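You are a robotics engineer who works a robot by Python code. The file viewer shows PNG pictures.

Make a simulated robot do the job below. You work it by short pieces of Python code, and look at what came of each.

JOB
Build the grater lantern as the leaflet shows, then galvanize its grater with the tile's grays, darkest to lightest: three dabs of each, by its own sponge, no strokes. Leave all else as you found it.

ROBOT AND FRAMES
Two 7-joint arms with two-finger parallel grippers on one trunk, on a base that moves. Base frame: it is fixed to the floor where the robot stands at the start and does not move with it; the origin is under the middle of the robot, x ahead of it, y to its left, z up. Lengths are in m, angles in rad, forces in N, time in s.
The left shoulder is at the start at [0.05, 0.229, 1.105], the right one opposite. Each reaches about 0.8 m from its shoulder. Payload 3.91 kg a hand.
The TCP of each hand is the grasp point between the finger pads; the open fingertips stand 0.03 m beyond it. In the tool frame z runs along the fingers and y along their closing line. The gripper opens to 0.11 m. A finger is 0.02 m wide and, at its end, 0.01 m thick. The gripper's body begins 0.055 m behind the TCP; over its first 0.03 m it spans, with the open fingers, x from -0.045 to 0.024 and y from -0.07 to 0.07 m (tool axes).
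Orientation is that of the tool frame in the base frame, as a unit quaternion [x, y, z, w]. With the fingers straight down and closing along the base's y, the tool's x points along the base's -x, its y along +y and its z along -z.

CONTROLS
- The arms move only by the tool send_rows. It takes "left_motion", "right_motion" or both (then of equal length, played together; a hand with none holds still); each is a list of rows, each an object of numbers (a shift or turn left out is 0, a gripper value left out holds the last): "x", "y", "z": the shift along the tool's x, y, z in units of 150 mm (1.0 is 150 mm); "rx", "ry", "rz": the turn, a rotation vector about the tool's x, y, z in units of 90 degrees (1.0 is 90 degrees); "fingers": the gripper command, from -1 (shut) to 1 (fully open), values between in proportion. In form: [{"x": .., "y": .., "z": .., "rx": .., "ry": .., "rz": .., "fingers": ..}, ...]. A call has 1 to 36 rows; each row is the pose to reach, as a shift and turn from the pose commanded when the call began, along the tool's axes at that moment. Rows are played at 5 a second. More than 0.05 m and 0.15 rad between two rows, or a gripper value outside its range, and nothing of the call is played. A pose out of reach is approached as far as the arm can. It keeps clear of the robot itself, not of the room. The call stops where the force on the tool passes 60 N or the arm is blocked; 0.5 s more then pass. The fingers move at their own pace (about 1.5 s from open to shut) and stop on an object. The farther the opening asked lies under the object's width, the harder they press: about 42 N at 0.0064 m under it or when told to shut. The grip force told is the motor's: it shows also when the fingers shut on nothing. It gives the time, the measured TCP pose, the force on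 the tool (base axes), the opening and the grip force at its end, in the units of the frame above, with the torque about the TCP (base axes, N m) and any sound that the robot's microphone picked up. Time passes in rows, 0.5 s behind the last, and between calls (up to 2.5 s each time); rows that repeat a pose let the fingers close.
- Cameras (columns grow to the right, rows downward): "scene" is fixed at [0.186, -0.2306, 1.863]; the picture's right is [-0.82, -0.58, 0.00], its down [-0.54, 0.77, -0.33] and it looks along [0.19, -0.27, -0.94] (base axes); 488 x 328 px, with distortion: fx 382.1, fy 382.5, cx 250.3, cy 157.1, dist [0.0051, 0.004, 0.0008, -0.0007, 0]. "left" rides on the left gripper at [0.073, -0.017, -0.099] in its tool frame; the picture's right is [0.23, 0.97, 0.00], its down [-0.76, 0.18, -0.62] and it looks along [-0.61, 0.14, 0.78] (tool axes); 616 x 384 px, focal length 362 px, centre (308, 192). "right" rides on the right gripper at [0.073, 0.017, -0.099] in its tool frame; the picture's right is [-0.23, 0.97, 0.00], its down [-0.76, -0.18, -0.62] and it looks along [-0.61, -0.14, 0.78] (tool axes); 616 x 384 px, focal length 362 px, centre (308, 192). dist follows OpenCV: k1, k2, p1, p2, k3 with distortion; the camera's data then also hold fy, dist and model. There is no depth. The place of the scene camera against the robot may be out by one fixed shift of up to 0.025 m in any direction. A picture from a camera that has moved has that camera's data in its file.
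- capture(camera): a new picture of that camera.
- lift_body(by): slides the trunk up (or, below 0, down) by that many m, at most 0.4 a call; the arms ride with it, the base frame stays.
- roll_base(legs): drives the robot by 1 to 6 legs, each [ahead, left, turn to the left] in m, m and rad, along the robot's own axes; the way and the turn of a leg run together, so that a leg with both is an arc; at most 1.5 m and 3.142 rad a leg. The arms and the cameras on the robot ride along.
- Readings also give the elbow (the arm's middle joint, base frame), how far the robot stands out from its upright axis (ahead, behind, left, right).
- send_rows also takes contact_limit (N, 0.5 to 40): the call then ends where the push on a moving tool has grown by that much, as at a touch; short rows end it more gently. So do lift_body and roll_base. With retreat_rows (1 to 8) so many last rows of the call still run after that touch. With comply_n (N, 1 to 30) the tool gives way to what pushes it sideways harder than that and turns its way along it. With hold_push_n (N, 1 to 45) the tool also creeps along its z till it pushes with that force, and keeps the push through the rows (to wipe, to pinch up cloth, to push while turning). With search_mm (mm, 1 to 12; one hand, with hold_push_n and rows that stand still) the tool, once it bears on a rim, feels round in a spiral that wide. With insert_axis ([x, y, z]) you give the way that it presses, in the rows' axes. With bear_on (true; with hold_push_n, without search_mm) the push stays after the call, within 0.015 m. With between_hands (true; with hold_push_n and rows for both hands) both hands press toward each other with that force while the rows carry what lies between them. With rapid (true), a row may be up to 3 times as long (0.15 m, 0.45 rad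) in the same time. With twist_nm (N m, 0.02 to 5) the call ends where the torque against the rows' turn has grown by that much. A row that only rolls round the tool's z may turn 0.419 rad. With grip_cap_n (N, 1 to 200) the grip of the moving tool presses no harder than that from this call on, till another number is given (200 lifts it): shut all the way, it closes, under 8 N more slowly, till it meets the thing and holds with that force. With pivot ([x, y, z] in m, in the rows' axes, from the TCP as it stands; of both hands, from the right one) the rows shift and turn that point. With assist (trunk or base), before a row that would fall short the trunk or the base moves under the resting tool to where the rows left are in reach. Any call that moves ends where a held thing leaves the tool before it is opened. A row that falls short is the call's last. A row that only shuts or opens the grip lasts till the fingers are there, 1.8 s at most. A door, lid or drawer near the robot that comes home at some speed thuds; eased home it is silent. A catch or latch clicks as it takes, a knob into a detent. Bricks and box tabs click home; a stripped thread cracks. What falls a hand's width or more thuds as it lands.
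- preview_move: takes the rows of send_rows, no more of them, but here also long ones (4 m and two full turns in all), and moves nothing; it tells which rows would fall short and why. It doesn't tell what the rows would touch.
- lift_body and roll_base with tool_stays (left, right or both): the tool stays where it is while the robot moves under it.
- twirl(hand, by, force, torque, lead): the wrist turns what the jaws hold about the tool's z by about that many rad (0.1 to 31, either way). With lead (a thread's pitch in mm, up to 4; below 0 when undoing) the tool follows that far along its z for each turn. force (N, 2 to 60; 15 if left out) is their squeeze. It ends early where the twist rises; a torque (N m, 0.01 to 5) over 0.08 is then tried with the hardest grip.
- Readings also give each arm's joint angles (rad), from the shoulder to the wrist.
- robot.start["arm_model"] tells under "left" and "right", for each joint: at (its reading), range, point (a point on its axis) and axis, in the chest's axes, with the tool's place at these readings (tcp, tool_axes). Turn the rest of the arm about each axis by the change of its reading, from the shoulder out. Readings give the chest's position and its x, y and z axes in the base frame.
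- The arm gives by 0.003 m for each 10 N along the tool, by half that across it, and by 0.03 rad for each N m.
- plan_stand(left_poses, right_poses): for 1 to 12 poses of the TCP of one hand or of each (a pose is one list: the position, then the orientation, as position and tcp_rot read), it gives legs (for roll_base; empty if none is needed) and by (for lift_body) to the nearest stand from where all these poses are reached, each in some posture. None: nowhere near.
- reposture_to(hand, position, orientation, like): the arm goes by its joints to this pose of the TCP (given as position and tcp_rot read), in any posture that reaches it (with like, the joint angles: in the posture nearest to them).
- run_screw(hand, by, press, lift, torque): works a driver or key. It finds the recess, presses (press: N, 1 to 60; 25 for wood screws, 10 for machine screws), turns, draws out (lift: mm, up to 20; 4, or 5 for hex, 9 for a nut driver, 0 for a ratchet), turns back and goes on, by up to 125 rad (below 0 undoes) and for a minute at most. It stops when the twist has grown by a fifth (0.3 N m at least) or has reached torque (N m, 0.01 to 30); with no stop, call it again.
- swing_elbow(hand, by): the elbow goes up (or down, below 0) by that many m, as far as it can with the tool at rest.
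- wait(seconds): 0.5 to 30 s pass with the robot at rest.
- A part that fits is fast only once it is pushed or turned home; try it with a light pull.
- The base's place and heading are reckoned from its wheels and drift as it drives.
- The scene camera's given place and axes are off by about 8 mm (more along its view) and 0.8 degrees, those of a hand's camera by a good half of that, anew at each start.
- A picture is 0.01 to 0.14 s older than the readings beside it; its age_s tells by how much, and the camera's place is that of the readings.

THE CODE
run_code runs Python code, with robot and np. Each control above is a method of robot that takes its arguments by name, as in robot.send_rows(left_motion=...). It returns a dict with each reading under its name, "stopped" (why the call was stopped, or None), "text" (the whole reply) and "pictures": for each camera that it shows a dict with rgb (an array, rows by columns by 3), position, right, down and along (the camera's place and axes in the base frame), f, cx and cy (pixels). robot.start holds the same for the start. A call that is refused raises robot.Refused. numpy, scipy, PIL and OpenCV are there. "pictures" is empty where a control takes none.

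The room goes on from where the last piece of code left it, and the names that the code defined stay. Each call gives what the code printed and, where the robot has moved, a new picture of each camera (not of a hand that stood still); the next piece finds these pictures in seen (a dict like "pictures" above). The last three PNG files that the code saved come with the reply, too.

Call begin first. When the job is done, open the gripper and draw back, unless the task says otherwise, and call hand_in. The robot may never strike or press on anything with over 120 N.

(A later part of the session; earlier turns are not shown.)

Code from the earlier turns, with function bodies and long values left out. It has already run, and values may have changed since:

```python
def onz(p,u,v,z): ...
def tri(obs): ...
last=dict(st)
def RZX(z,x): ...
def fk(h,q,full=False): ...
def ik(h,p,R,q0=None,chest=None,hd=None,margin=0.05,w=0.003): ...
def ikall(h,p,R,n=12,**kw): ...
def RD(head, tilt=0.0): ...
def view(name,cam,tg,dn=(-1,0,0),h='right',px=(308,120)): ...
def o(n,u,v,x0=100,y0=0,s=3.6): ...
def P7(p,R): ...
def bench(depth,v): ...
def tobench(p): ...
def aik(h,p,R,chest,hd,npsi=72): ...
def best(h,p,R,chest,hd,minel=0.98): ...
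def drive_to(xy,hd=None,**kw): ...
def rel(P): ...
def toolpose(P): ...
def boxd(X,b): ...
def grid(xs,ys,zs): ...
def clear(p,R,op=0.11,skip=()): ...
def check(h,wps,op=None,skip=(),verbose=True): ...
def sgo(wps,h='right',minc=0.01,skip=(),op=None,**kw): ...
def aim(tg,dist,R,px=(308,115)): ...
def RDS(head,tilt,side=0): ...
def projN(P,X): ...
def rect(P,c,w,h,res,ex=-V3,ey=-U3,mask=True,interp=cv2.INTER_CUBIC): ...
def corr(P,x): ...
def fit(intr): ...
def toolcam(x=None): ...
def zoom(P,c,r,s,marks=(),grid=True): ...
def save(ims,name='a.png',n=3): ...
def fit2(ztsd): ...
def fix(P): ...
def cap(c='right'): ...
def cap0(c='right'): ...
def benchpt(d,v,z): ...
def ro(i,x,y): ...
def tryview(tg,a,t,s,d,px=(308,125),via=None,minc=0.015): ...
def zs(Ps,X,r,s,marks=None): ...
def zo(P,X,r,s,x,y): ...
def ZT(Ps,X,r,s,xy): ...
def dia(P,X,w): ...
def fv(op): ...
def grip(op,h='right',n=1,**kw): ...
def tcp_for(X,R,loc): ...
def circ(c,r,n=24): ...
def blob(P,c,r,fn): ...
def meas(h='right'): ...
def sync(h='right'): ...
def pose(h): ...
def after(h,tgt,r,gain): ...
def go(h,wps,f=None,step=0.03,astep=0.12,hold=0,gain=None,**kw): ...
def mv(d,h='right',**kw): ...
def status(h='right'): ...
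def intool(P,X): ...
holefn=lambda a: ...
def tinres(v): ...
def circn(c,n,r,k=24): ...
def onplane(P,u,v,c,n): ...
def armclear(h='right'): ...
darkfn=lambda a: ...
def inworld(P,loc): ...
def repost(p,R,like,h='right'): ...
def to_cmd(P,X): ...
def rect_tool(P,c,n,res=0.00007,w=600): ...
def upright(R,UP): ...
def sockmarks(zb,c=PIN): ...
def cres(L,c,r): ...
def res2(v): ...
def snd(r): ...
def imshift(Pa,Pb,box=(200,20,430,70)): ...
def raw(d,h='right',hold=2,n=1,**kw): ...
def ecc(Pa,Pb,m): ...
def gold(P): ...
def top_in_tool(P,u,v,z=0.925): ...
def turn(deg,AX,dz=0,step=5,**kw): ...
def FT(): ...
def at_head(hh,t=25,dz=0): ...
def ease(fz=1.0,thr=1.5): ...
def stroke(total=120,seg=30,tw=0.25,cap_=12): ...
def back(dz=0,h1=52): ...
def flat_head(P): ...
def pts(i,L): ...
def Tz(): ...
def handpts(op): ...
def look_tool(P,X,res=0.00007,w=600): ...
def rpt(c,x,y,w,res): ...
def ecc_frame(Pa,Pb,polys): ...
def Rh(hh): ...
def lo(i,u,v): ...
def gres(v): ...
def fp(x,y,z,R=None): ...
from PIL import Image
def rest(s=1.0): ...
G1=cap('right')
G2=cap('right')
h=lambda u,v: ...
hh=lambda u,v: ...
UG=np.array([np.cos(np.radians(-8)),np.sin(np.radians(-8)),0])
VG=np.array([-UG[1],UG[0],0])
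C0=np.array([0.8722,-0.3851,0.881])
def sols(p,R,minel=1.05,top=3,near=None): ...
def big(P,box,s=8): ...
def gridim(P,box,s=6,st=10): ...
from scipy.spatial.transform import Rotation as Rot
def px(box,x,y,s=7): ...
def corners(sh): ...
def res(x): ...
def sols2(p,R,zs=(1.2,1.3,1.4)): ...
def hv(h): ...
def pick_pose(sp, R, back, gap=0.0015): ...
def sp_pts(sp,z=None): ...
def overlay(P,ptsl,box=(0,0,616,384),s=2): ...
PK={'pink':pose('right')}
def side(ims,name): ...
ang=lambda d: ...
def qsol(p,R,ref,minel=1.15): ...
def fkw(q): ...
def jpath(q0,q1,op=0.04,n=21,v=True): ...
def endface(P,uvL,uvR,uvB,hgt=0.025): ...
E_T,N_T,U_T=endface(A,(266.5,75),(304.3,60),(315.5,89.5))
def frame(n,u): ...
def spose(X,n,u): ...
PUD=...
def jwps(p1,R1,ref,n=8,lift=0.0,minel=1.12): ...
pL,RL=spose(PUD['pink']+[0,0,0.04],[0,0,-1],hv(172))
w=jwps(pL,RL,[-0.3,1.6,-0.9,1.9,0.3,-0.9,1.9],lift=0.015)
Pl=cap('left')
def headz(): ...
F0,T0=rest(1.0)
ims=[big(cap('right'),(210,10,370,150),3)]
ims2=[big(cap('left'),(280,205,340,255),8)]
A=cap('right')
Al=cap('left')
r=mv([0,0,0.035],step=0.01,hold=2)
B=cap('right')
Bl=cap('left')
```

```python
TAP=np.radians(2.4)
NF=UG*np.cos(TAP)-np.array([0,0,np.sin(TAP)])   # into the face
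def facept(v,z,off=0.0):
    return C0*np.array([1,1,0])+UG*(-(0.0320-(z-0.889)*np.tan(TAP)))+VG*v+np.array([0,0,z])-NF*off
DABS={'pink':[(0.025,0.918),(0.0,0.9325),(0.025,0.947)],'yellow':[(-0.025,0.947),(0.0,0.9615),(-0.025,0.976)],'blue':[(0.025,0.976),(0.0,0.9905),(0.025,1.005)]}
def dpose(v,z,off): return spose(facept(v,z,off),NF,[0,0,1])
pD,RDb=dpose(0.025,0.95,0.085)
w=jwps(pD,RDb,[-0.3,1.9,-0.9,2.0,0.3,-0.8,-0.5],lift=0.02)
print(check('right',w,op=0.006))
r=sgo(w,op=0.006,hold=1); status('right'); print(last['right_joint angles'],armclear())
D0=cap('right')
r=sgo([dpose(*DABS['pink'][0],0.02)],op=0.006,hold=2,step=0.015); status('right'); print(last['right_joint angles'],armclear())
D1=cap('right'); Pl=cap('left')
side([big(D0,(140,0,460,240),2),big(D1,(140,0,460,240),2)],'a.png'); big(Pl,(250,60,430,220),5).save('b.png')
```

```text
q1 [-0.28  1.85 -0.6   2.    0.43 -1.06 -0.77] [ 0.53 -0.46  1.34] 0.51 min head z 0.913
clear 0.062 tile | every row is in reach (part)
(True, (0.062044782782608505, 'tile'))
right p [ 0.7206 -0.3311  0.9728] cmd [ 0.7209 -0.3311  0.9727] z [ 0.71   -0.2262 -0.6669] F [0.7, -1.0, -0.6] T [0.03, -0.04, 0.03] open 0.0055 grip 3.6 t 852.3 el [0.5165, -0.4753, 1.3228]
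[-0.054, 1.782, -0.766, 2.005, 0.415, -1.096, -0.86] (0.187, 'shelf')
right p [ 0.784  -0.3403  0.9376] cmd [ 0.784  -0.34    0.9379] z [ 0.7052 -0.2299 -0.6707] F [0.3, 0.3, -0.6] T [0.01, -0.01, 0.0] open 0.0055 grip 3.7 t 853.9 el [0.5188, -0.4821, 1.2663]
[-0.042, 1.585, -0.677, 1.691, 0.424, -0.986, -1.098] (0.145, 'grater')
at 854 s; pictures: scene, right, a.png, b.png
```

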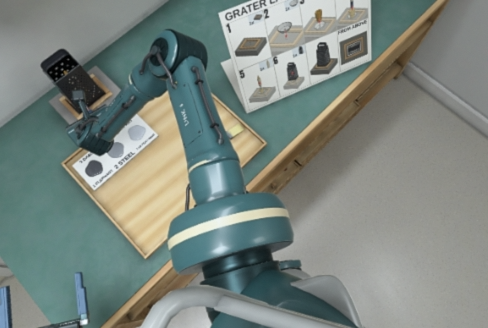

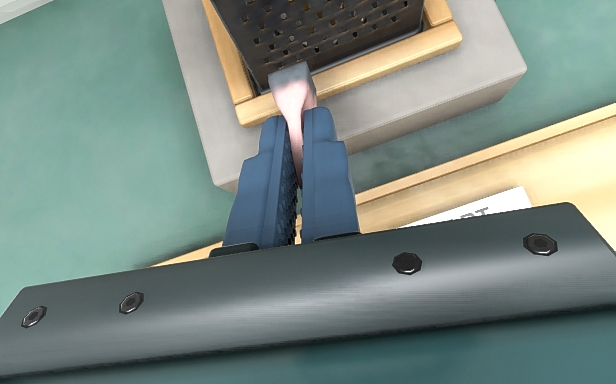

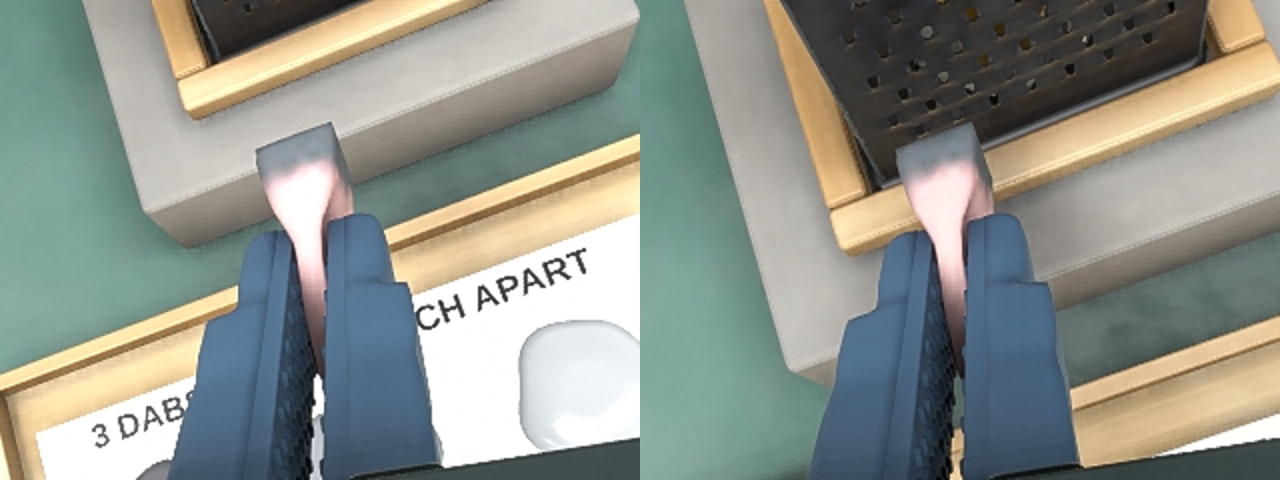

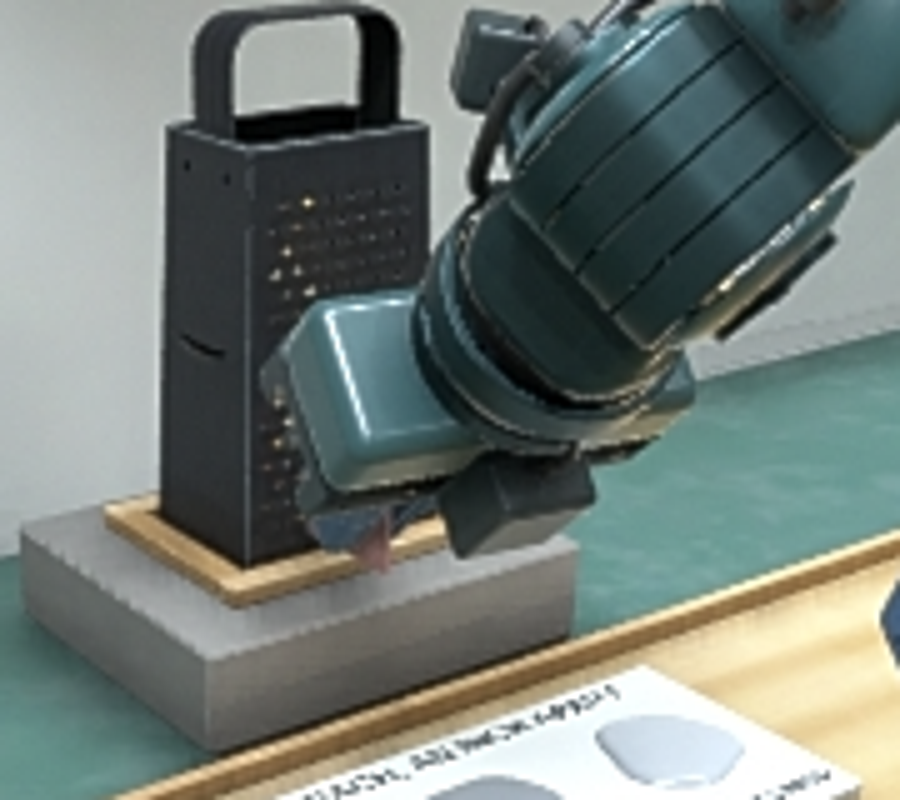

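```python
for uv in [(259,93.5),(421.5,29)]:
    X=onz(D1,*uv,0.8895); print('foot corner u,v',((X-C0)@UG).round(4),((X-C0)@VG).round(4))
LOG=[]
def dab(v,z,depth=0.004,fmin=1.1,name=''):
    r=go('right',[dpose(v,z,0.012)],step=0.01,hold=1)
    F0,T0=rest(1.0); p0=np.array(last['right_position'])
    r=go('right',[dpose(v,z,-depth)],step=0.002,hold=3,contact_limit=3.0)
    f=-(np.array(last['right_mean force'])-F0)@NF; d=depth
    print('  stop',r['stopped'],'depth',d,'f',round(f,2))
    while f<fmin and d<0.0085 and not r['stopped']:
        d+=0.0015; r=go('right',[dpose(v,z,-d)],step=0.0015,hold=3,contact_limit=3.0)
        f=-(np.array(last['right_mean force'])-F0)@NF; print('  depth',round(d,4),'f',round(f,2))
    P=cap('right'); p1=np.array(last['right_position']); Rm=Rot.from_quat(last['right_tcp_rot']); Em=p1+Rm.apply(E_T)
    Fm=np.array(last['right_mean force'])-F0
    r=go('right',[dpose(v,z,0.02)],step=0.003,hold=1)
    LOG.append((name,v,z,d,f,Em)); print(name,'dab at v,z',((Em-C0)@VG).round(4),Em[2].round(4),'F',Fm.round(2),'grip',last['right_opening'],last['right_grasp_force'])
    return P
Pd=dab(*DABS['pink'][0],name='pink'); D2=cap('right')
r=go('right',[dpose(0.0,0.918,0.04)],step=0.01,hold=2); D3=cap('right'); Pl=cap('left')
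side([big(Pd,(210,0,370,150),3),big(D2,(210,0,370,150),3)],'a.png'); big(Pl,(270,110,370,190),9).save('b.png')
```

```text
foot corner u,v -0.0343 0.0439
foot corner u,v -0.0339 -0.0419
  stop None depth 0.004 f 1.02
  depth 0.0055 f 1.64
pink dab at v,z 0.0262 0.9188 F [-1.59  0.5  -0.04] grip 0.0055 3.4
at 863 s; pictures: scene, right, a.png, b.png
```

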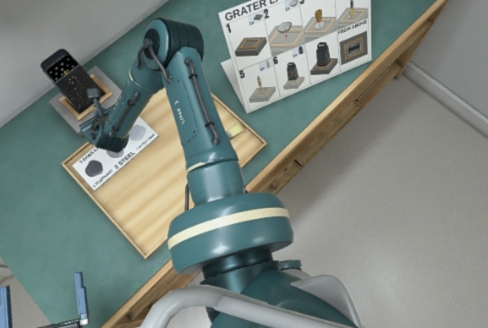

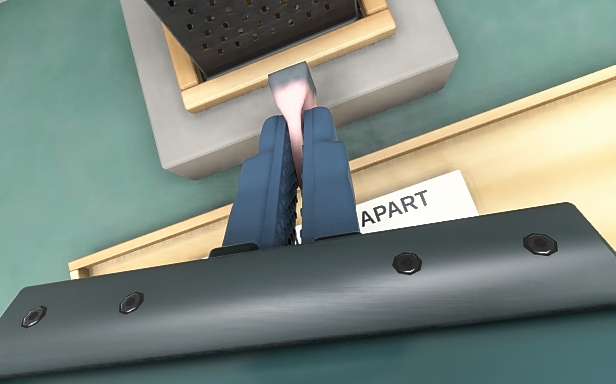

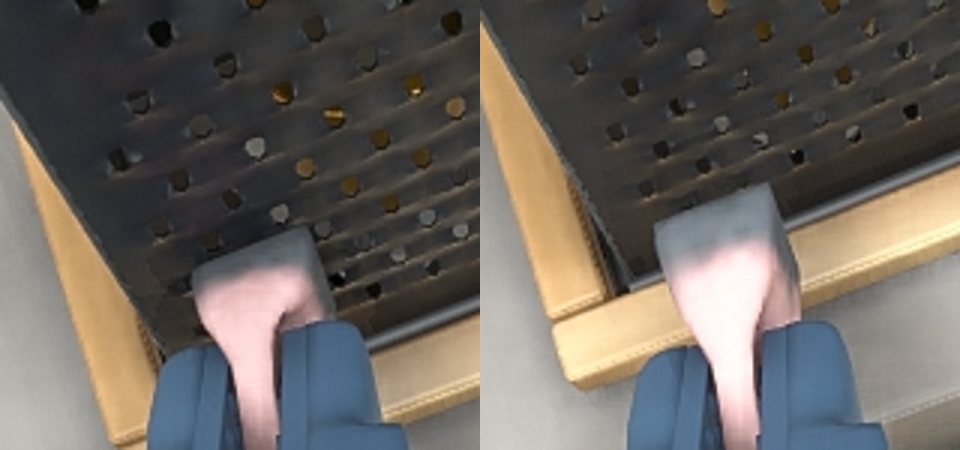

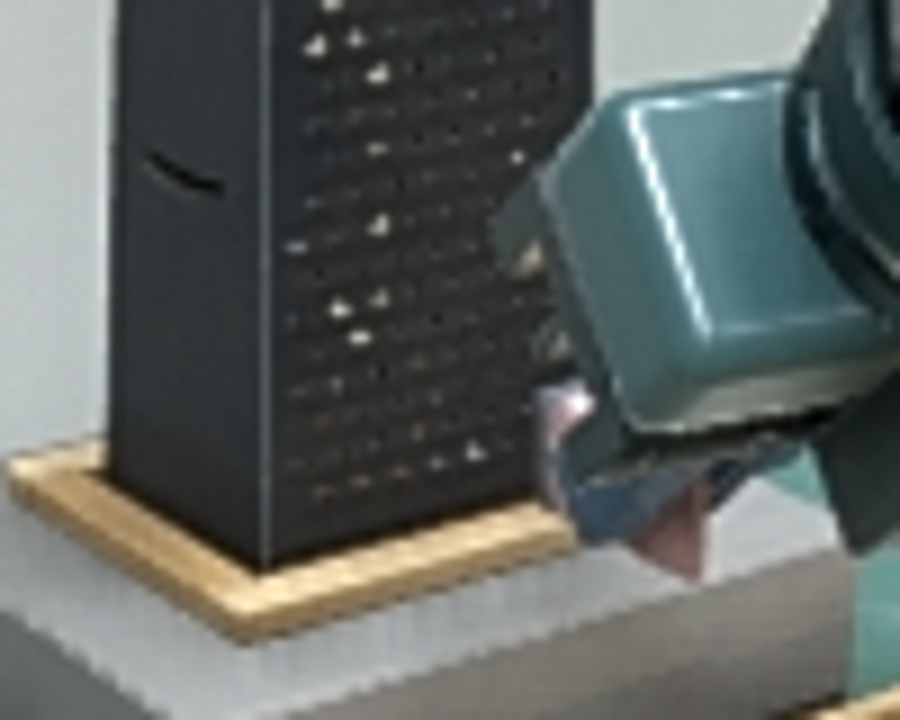

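```python
import cv2
def faceim(P,z0=0.885,z1=1.04,v0=0.05,res=0.00025,gain=2.5):
    vs=np.arange(v0,-v0,-res); zs=np.arange(z1,z0,-res)
    V,Z=np.meshgrid(vs,zs)
    X=C0*np.array([1,1,0])+UG*(-(0.0325-(Z[...,None]-0.889)*np.tan(TAP)))+VG*V[...,None]+np.array([0,0,1.0])*Z[...,None]
    uv=projN(P,X.reshape(-1,3)); uv=np.array(uv)
    if uv.shape[0]==2 and uv.shape[1]!=2: uv=uv.T
    uv=uv[:,:2].reshape(V.shape+(2,)).astype(np.float32)
    im=cv2.remap(P['rgb'],uv[...,0],uv[...,1],cv2.INTER_CUBIC)
    return Image.fromarray(np.clip(im.astype(float)*gain,0,255).astype(np.uint8))
side([faceim(P_,z1=0.975) for P_ in (D1,D2,D3)],'a.png')
side([faceim(P_,z1=0.975) for P_ in (G2,Pl)],'b.png')
```

```text
at 863 s; pictures: a.png, b.png
```

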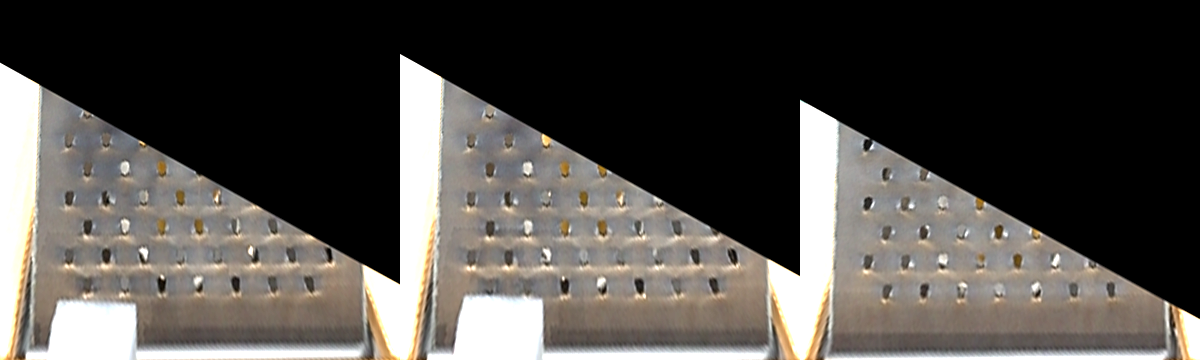

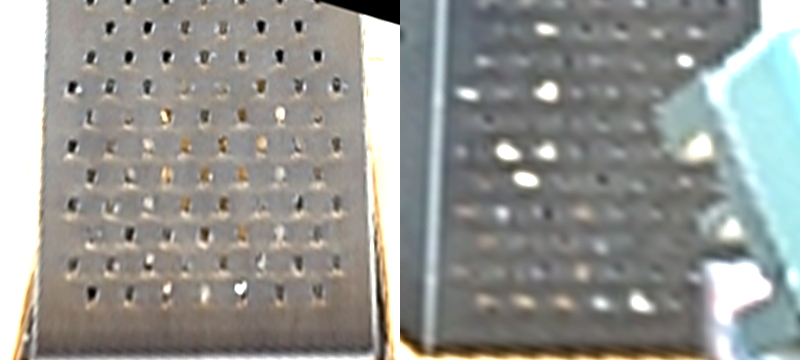

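```python
pv=np.array([0.765,-0.385,0.945]); Rv=RD(-8,74)
print(check('right',[(pv,Rv)],op=0.006))
r=sgo([(pv,Rv)],op=0.006,hold=2); status('right'); print(last['right_joint angles'],armclear())
D4=cap('right')
g=lambda P,k:{**P,'rgb':np.clip(P['rgb'].astype(float)*k,0,255).astype(np.uint8)}
big(g(D4,2),(160,0,400,180),5).save('a.png')
side([faceim(P_,z1=0.985) for P_ in (G1,G2,D4)],'b.png')
```

```text
clear 0.034 block | every row is in reach 
(True, (0.03364092614032254, 'block'))
right p [ 0.7639 -0.3841  0.9456] cmd [ 0.765 -0.385  0.945] z [ 0.9523 -0.1319 -0.2752] F [0.2, -0.3, 0.0] T [0.0, 0.03, 0.02] open 0.0055 grip 3.8 t 864.2 el [0.5184, -0.4827, 1.2625]
[-0.178, 1.599, -0.908, 1.749, -0.307, -1.23, -0.529] (0.095, 'bench')
at 864 s; pictures: scene, right, a.png, b.png
```

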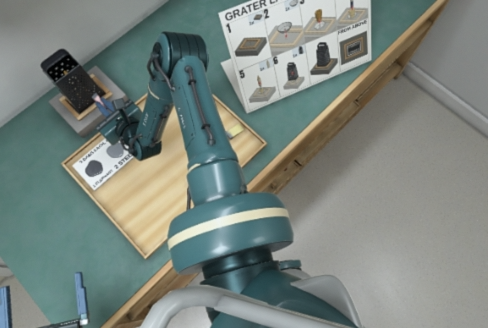

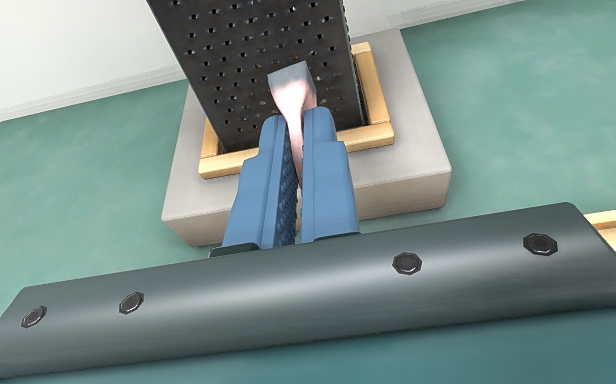

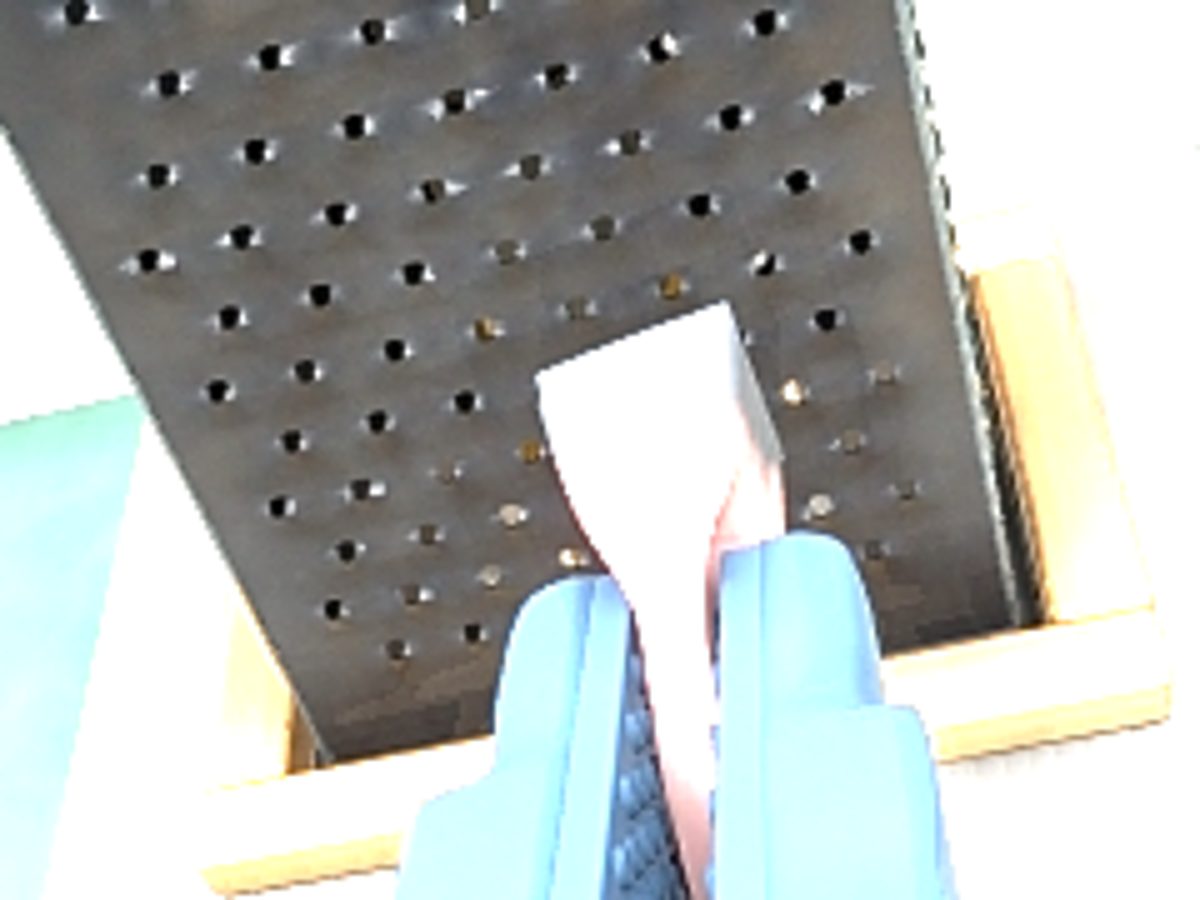

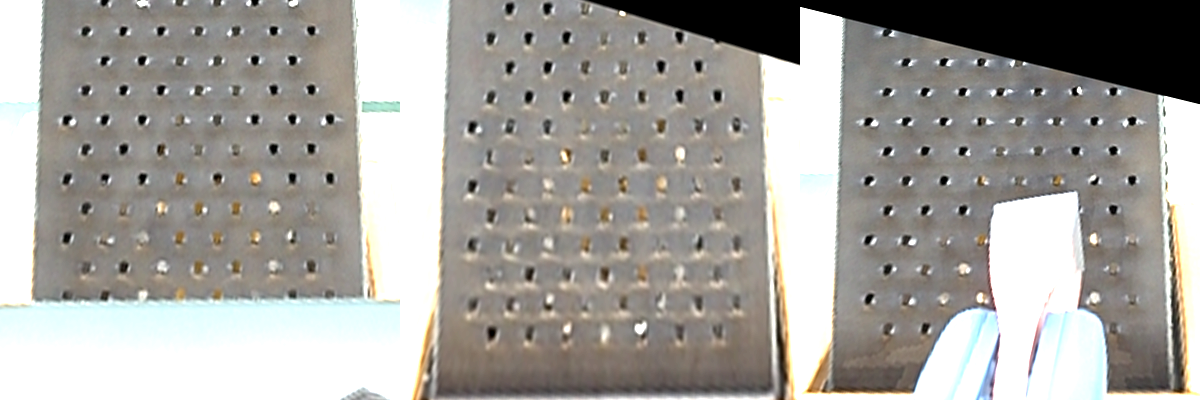

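```python
def fdiff(P1,P2,z0=0.895,z1=0.95,v0=0.05,k=6,mask=None):
    a=np.array(faceim(P1,z0,z1,v0,gain=1.0)).astype(np.float32); b=np.array(faceim(P2,z0,z1,v0,gain=1.0)).astype(np.float32)
    m=((a.max(2)>5)&(b.max(2)>5)&(a.max(2)<110)&(b.max(2)<110)).astype(np.uint8)
    m=cv2.erode(m,np.ones((5,5),np.uint8))
    W=np.eye(2,3,dtype=np.float32)
    ag=np.minimum(a.mean(2),110); bg=np.minimum(b.mean(2),110)
    try: _,W=cv2.findTransformECC(ag,bg,W,cv2.MOTION_AFFINE,(3,100,1e-6),m,5)
    except Exception as e: print('ecc fail')
    b=cv2.warpAffine(b,W,(a.shape[1],a.shape[0]),flags=cv2.INTER_LINEAR+cv2.WARP_INVERSE_MAP)
    gsc=np.median(a[m>0],0)/np.median(b[m>0],0); b=b*gsc
    d=cv2.GaussianBlur(b-a,(0,0),2)
    print(W.round(3),gsc)
    return [Image.fromarray(np.clip(x,0,255).astype(np.uint8)).resize((a.shape[1]*3//2,a.shape[0]*3//2)) for x in (a*2.5,b*2.5,128+k*d)]
ims=fdiff(D1,D2); side(ims[:2],'a.png'); ims[2].resize((1200,660)).save('b.png')
```

```text
[[ 1.01  -0.002  1.77 ]
 [ 0.003  1.006 -0.001]] [0.9391 0.9412 0.9366]
at 864 s; pictures: a.png, b.png
```

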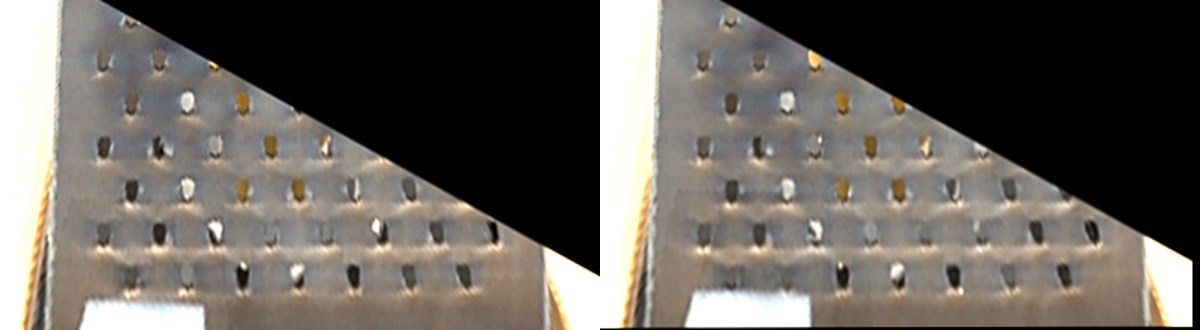

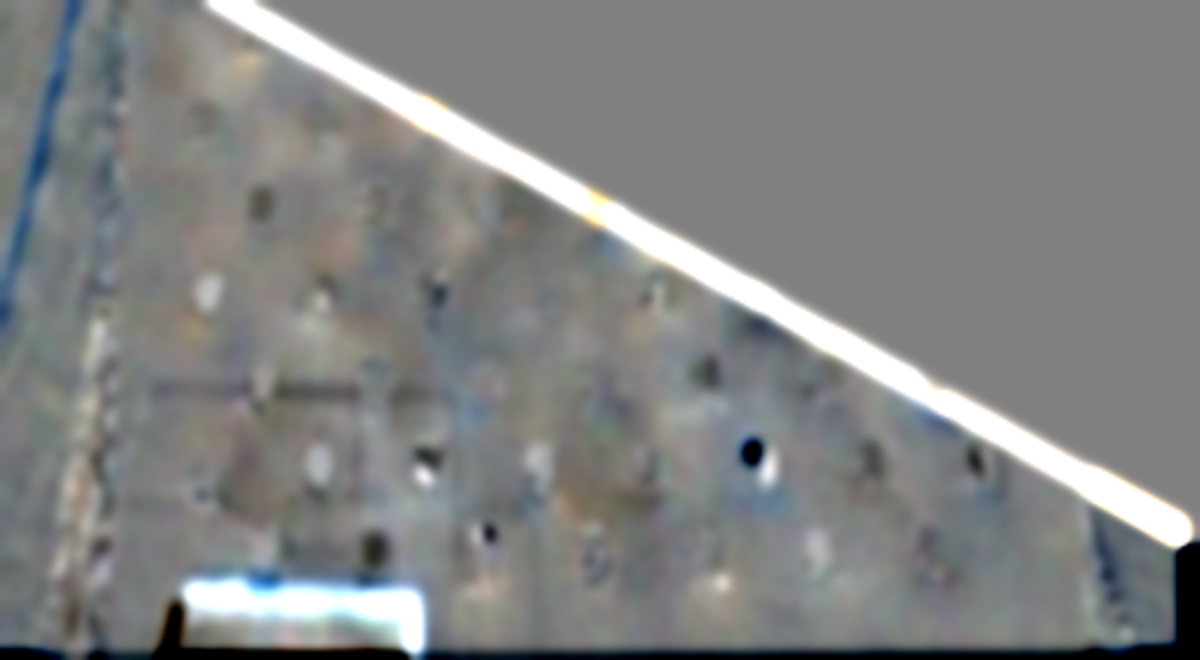

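```python
QL=[0.2,1.6,-0.9,1.98,0.38,-0.94,2.15]; QD=[-0.05,1.78,-0.77,2.0,0.41,-1.09,-0.86]
def to_load(n,hL=172):
    r=sgo([dpose(0.025,0.95,0.085)],op=0.006)
    pL,RL=spose(PUD[n]+[0,0,0.045],[0,0,-1],hv(hL))
    w=jwps(pL,RL,QL,lift=0.02); r=sgo(w,op=0.006,hold=1); print(last['right_joint angles'],armclear())
def lpose(n,z,hL=172): return spose([PUD[n][0],PUD[n][1],z],[0,0,-1],hv(hL))
to_load('pink')
r=go('right',[lpose('pink',0.866)],step=0.008,hold=2); F0,T0=rest(1.0)
ims=[]
for z in (0.853,0.851,0.8495):
    r=go('right',[lpose('pink',z)],step=0.003,hold=1,contact_limit=6); F,T=rest(0.8); print(z,r['stopped'],(F-F0).round(2),last['right_position'],last['right_grasp_force'])
    ims.append(big(cap('right'),(230,40,360,150),3))
side(ims,'a.png'); big(cap('left'),(280,205,340,255),12).save('b.png')
```

```text
q1 [-0.01  1.63 -0.71  1.99  0.39 -0.94  2.18] [ 0.52 -0.48  1.28] 0.52 min head z 0.898
[0.326, 1.616, -1.025, 1.988, 0.403, -0.946, 2.136] (0.184, 'bench')
0.853 None [-0.08 -0.2   1.87] [0.7025, -0.2479, 0.8958] 3.3
0.851 None [-0.16 -0.1   2.45] [0.7025, -0.2487, 0.8954] 4.0
0.8495 None [-0.43 -0.25  2.62] [0.7029, -0.2491, 0.8945] 3.3
at 881 s; pictures: scene, right, a.png, b.png
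```

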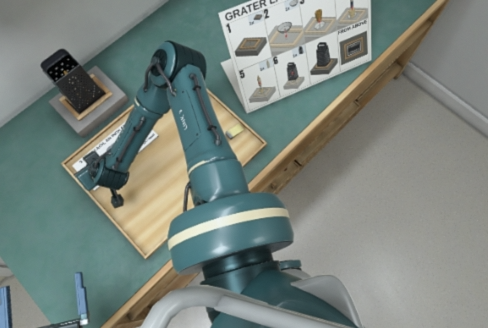

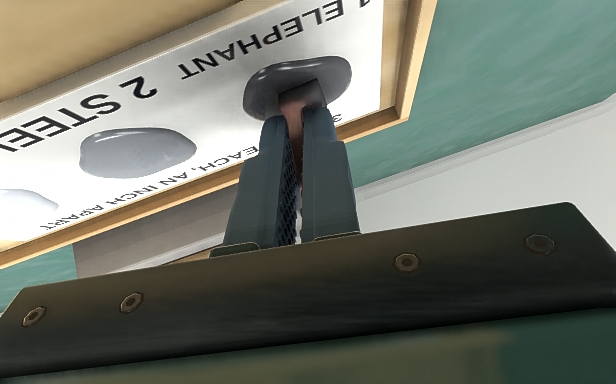

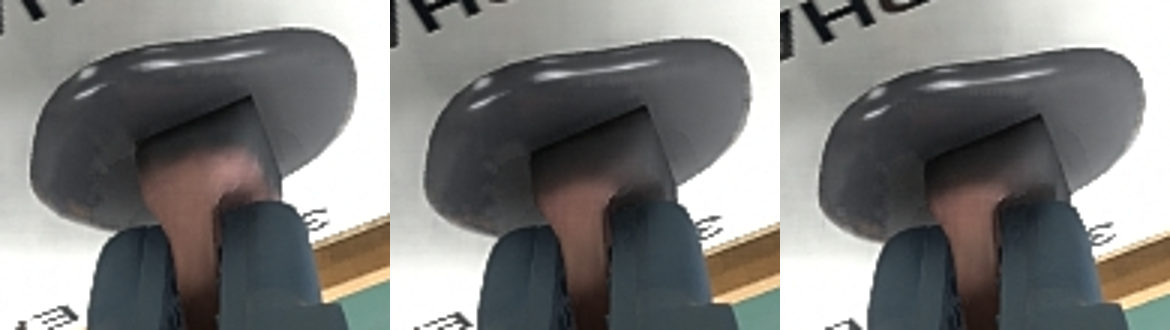

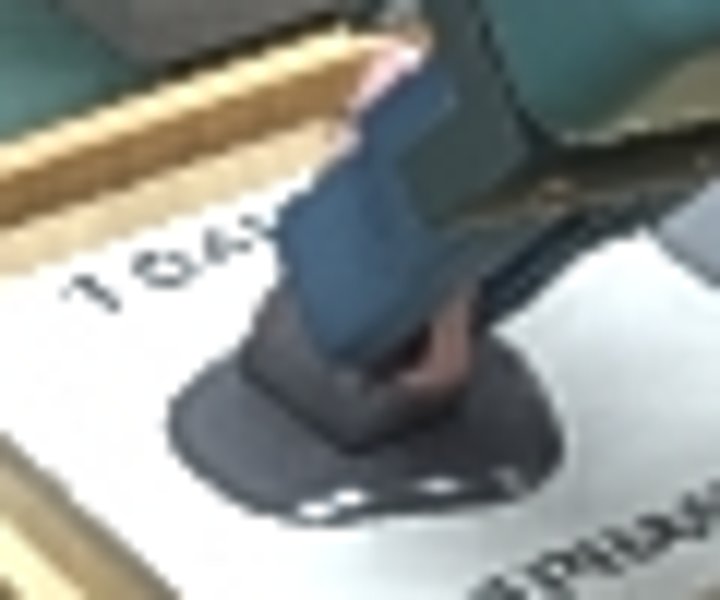

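```python
r=go('right',[lpose('pink',0.87)],step=0.004,hold=1)
A=cap('right')
r=go('right',[lpose('pink',0.90)],step=0.01,hold=1)
def to_face():
    w=jwps(*dpose(0.025,0.95,0.085),QD,lift=0.02); r=sgo(w,op=0.006,hold=1); print(last['right_joint angles'],armclear())
to_face()
r=sgo([dpose(*DABS['pink'][0],0.02)],op=0.006,hold=2,step=0.015); status('right')
D5=cap('right')
side([gridim(A,(250,45,340,145),6),gridim(D5,(250,45,340,145),6)],'a.png')
```

```text
q1 [-0.1   1.79 -0.73  2.    0.42 -1.09 -0.85] [ 0.52 -0.47  1.33] 0.51 min head z 0.911
[0.019, 1.756, -0.817, 1.997, 0.419, -1.114, -0.899] (0.19, 'shelf')
right p [ 0.7848 -0.3398  0.937 ] cmd [ 0.784  -0.34    0.9379] z [ 0.7072 -0.2315 -0.6681] F [-0.4, 0.5, 0.8] T [0.04, 0.03, -0.01] open 0.0055 grip 4.0 t 892.7 el [0.5182, -0.4812, 1.2616]
at 893 s; pictures: scene, right, a.png
```

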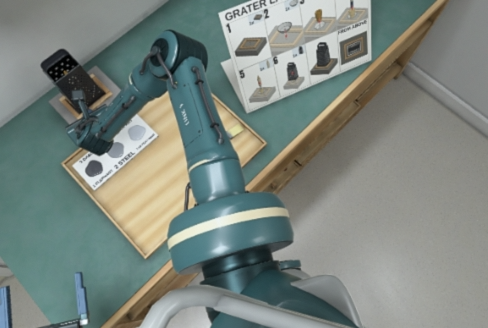

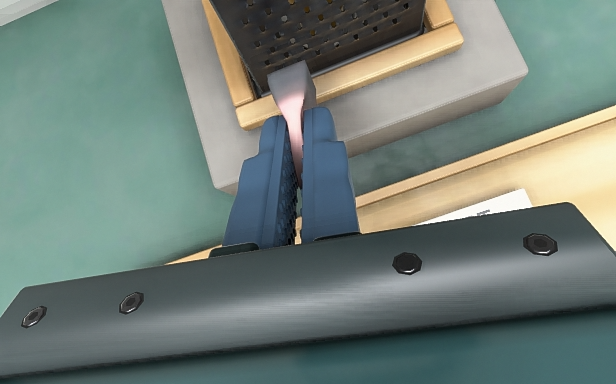

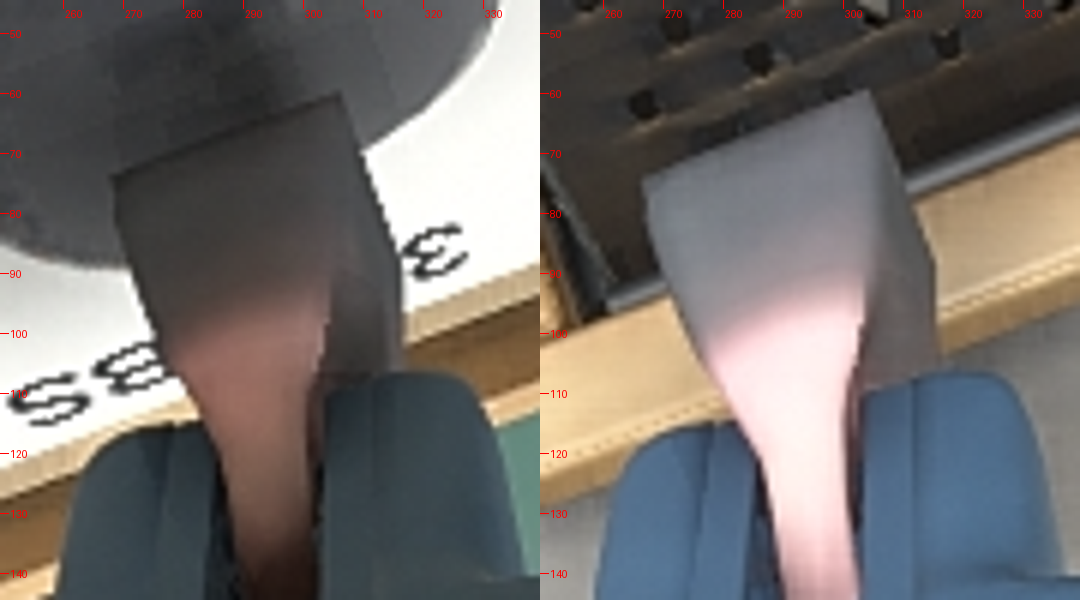

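```python
def dab(v,z,depth=0.008,fmin=2.4,dmax=0.0095,name=''):
    r=go('right',[dpose(v,z,0.010)],step=0.01,hold=1)
    F0,T0=rest(1.0)
    r=go('right',[dpose(v,z,-depth)],step=0.003,hold=3,contact_limit=5.0)
    f=-(np.array(last['right_mean force'])-F0)@NF; d=depth
    print('  stop',r['stopped'],'depth',d,'f',round(f,2))
    while f<fmin and d<dmax-1e-5 and not r['stopped']:
        d=min(dmax,d+0.0015); r=go('right',[dpose(v,z,-d)],step=0.0015,hold=3,contact_limit=3.0)
        f=-(np.array(last['right_mean force'])-F0)@NF; print('  depth',round(d,4),'f',round(f,2))
    P=cap('right'); p1=np.array(last['right_position']); Rm=Rot.from_quat(last['right_tcp_rot']); Em=p1+Rm.apply(E_T)
    Fm=np.array(last['right_mean force'])-F0
    r=go('right',[dpose(v,z,0.02)],step=0.004,hold=1)
    LOG.append((name,v,z,d,f,Em)); print(name,'dab at v,z',((Em-C0)@VG).round(4),Em[2].round(4),'F',Fm.round(2),'grip',last['right_opening'],last['right_grasp_force'])
    return P
Pd=dab(*DABS['pink'][0],name='pink'); D6=cap('right'); Pl=cap('left')
side([big(g(Pd,1.5),(210,0,370,150),4),big(g(D6,1.5),(210,0,370,150),4)],'a.png'); side(fdiff(D5,D6)[:2],'b.png')
```

```text
stop None depth 0.008 f 2.51
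pink dab at v,z 0.026 0.9181 F [-2.45  0.57  0.13] grip 0.0055 4.2
ecc fail
[[ 1.018  0.016 -1.36 ]
 [-0.062  0.826 16.856]] [0.9213 0.9163 0.9074]
at 899 s; pictures: scene, a.png, b.png
```

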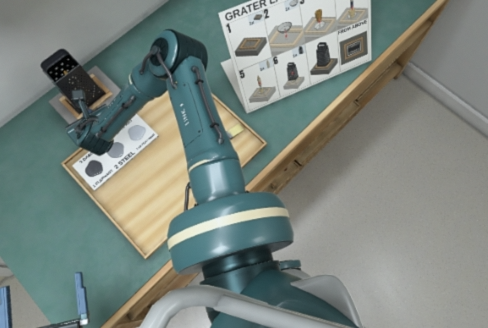

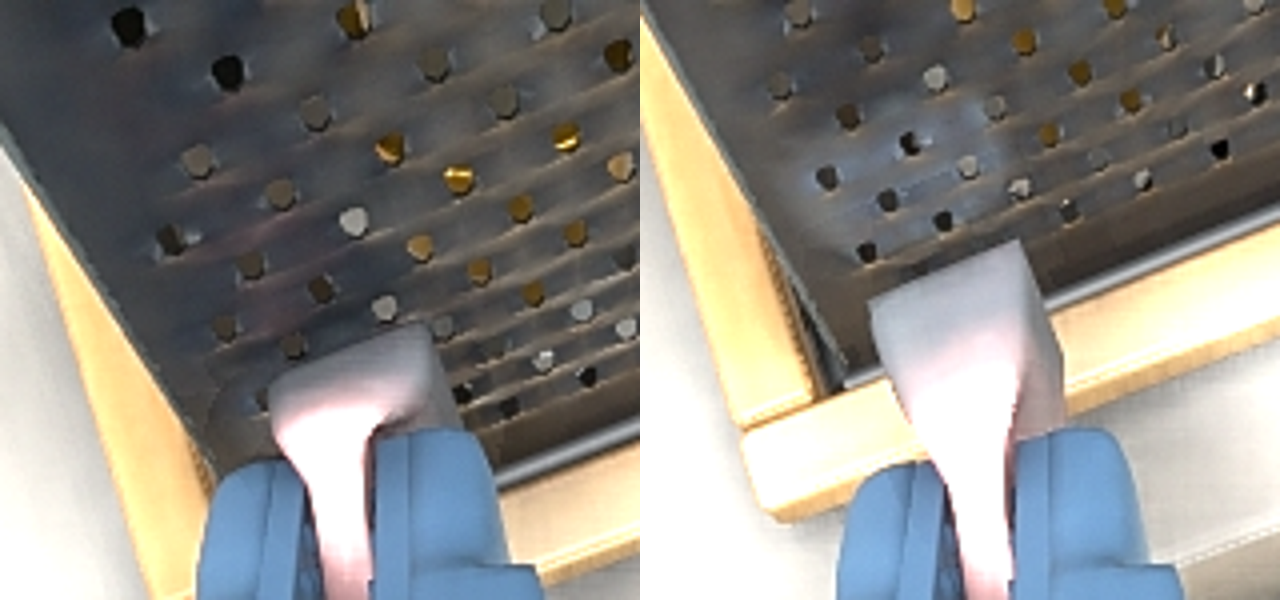

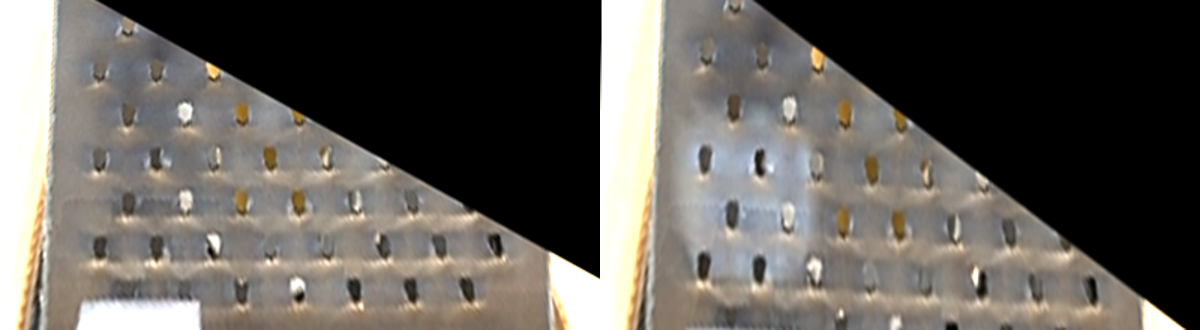

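```python
def load(n,z0=0.8505,fmin=2.4,zmin=0.8485,hL=172):
    r=go('right',[lpose(n,0.867,hL)],step=0.008,hold=1); F0,T0=rest(1.0)
    z=z0
    while True:
        r=go('right',[lpose(n,z,hL)],step=0.003,hold=1,contact_limit=5); F,T=rest(0.8); f=(F-F0)[2]; print('  load z',round(z,4),r['stopped'],(F-F0).round(2))
        if f>=fmin or z<=zmin+1e-5 or r['stopped']: break
        z=max(zmin,z-0.001)
    P=cap('right')
    r=go('right',[lpose(n,0.87,hL),lpose(n,0.90,hL)],step=0.006,hold=1)
    return P
to_load('pink'); Lp=load('pink'); to_face()
r=sgo([dpose(*DABS['pink'][1],0.02)],op=0.006,hold=2,step=0.015); D7=cap('right')
Pd=dab(*DABS['pink'][1],name='pink'); D8=cap('right')
side([big(P_,(250,45,340,145),3) for P_ in (D5,D6,Lp,D7,D8)],'a.png')
side([faceim(P_,z1=0.975) for P_ in (D7,D8)],'b.png')
```

```text
q1 [ 0.01  1.63 -0.73  1.99  0.39 -0.93  2.18] [ 0.52 -0.48  1.28] 0.53 min head z 0.898
[0.351, 1.606, -1.052, 1.979, 0.391, -0.946, 2.147] (0.182, 'bench')
  load z 0.8505 None [-0.01 -0.21  2.13]
  load z 0.8495 None [-0.09 -0.13  2.25]
  load z 0.8485 None [-0.39 -0.26  2.88]
q1 [-0.1   1.79 -0.73  2.    0.42 -1.08 -0.85] [ 0.52 -0.47  1.33] 0.52 min head z 0.911
[-0.03, 1.765, -0.778, 1.993, 0.422, -1.105, -0.885] (0.188, 'shelf')
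  stop None depth 0.008 f 2.29
  depth 0.0095 f 3.11
pink dab at v,z 0.0 0.9311 F [-3.02  0.81  0.34] grip 0.0055 3.2
at 933 s; pictures: scene, right, a.png, b.png
```

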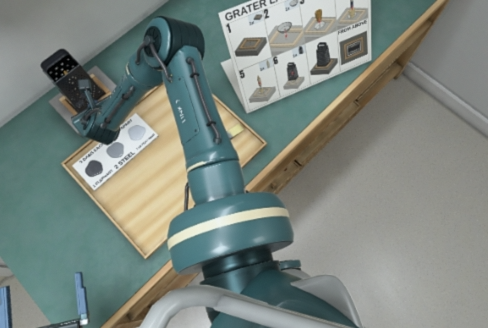

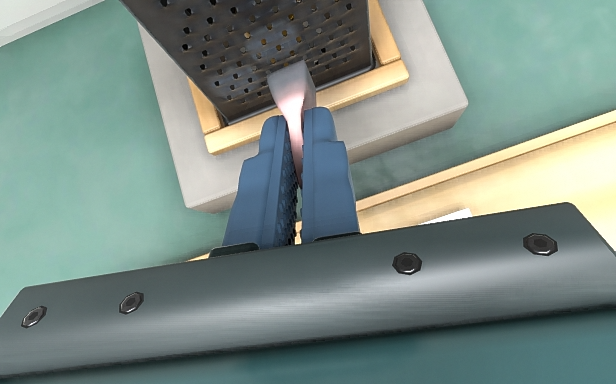

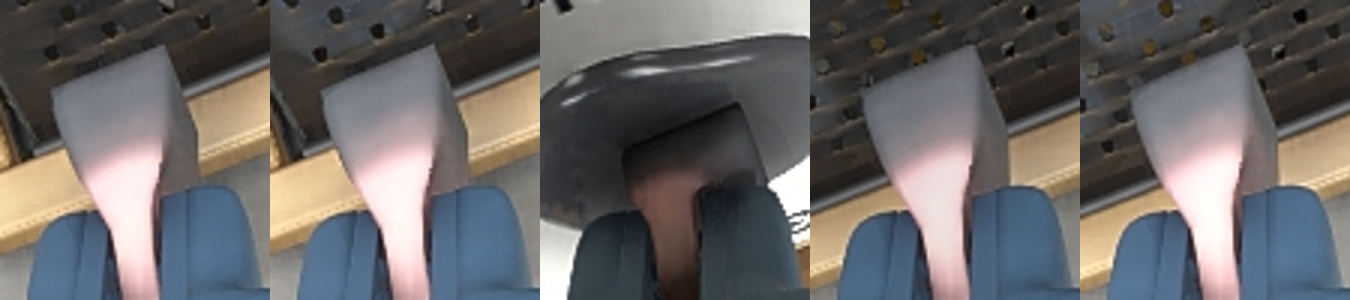

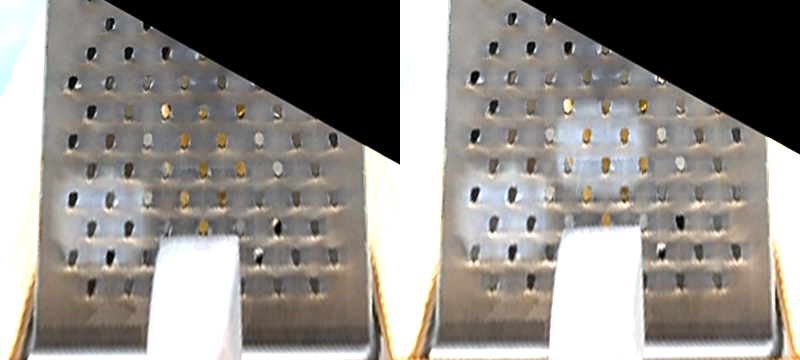

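```python
to_load('pink'); Lp=load('pink',z0=0.8495); to_face()
r=sgo([dpose(*DABS['pink'][2],0.02)],op=0.006,hold=2,step=0.015); D9=cap('right')
Pd=dab(*DABS['pink'][2],depth=0.0085,name='pink'); D10=cap('right')
pv=np.array([0.75,-0.415,0.955]); Rv=RD(-2,72)
r=sgo([dpose(0.0,0.95,0.05),(pv,Rv)],op=0.006,hold=2); D11=cap('right')
side([faceim(P_,z1=0.99) for P_ in (D9,D10,D11)],'b.png')
```

```text
q1 [ 0.01  1.63 -0.73  1.99  0.39 -0.93  2.18] [ 0.52 -0.48  1.28] 0.53 min head z 0.898
[0.332, 1.609, -1.038, 1.983, 0.384, -0.942, 2.15] (0.182, 'bench')
  load z 0.8495 None [-0.36 -0.68  2.47]
q1 [-0.1   1.79 -0.73  2.    0.42 -1.08 -0.85] [ 0.52 -0.47  1.33] 0.52 min head z 0.911
[0.016, 1.765, -0.817, 2.002, 0.415, -1.108, -0.89] (0.19, 'shelf')
  stop None depth 0.0085 f 2.26
  depth 0.0095 f 2.51
pink dab at v,z 0.0273 0.9475 F [-2.48  0.36  0.15] grip 0.0055 3.4
at 966 s; pictures: scene, right, b.png
```

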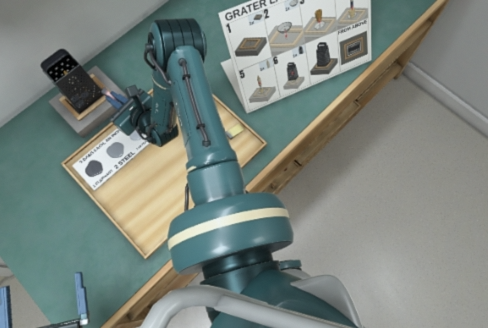

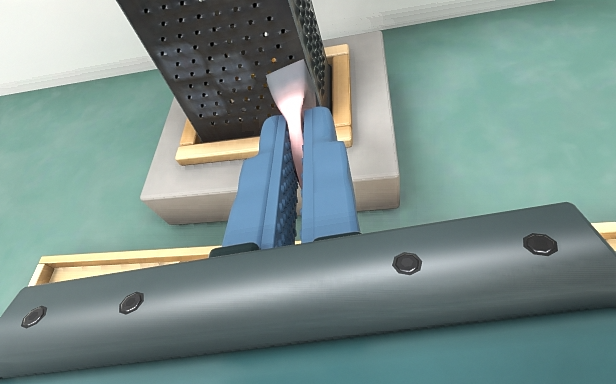

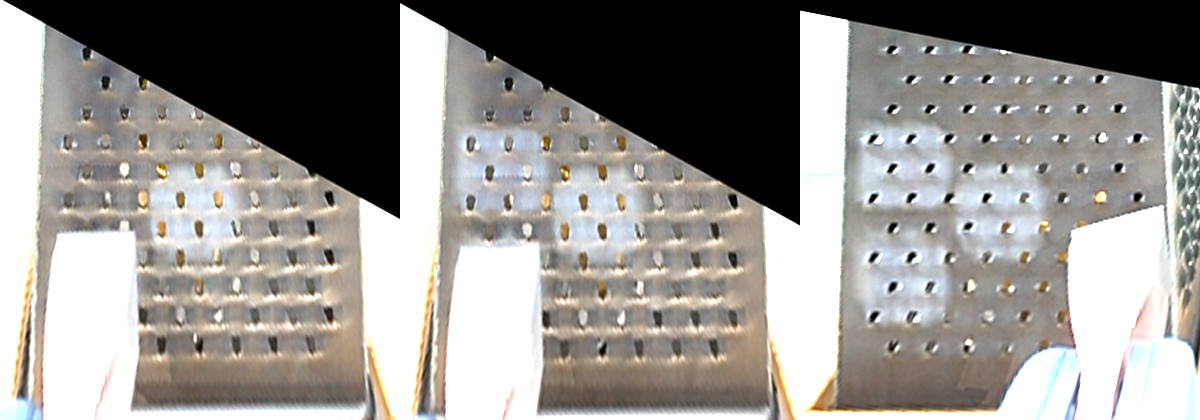

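```python
ps,Rs=PK['pink_slant']
r=sgo([(np.array([0.68,-0.405,0.955]),RD(-2,58)),(ps+np.array([0.01,0,0.06]),Rs),(ps+np.array([0,0,0.015]),Rs)],op=0.006,hold=1,minc=0.008)
F0,T0=rest(0.8)
r=go('right',[(ps+np.array([0,0,0.0008]),Rs)],step=0.003,hold=2,contact_limit=1.5); print(r['stopped'],np.array(last['right_mean force'])-F0); status('right')
A=cap('right')
grip(0.012); grip(0.02); grip(0.06); B=cap('right')
side([gridim(A,(230,40,370,230),4),gridim(B,(230,40,370,230),4)],'a.png')
```

```text
None [ 0.33 -0.3   0.1 ]
right p [ 0.5818 -0.3987  0.8792] cmd [ 0.581  -0.3993  0.8779] z [ 0.7636 -0.0253 -0.6452] F [0.2, 0.8, 0.0] T [0.01, 0.01, 0.04] open 0.0055 grip 3.5 t 970.4 el [0.5138, -0.4874, 1.2776]
open 0.0126 grip 0.1
open 0.0205 grip 0.1
open 0.0594 grip 0.0
at 973 s; pictures: scene, right, a.png
```

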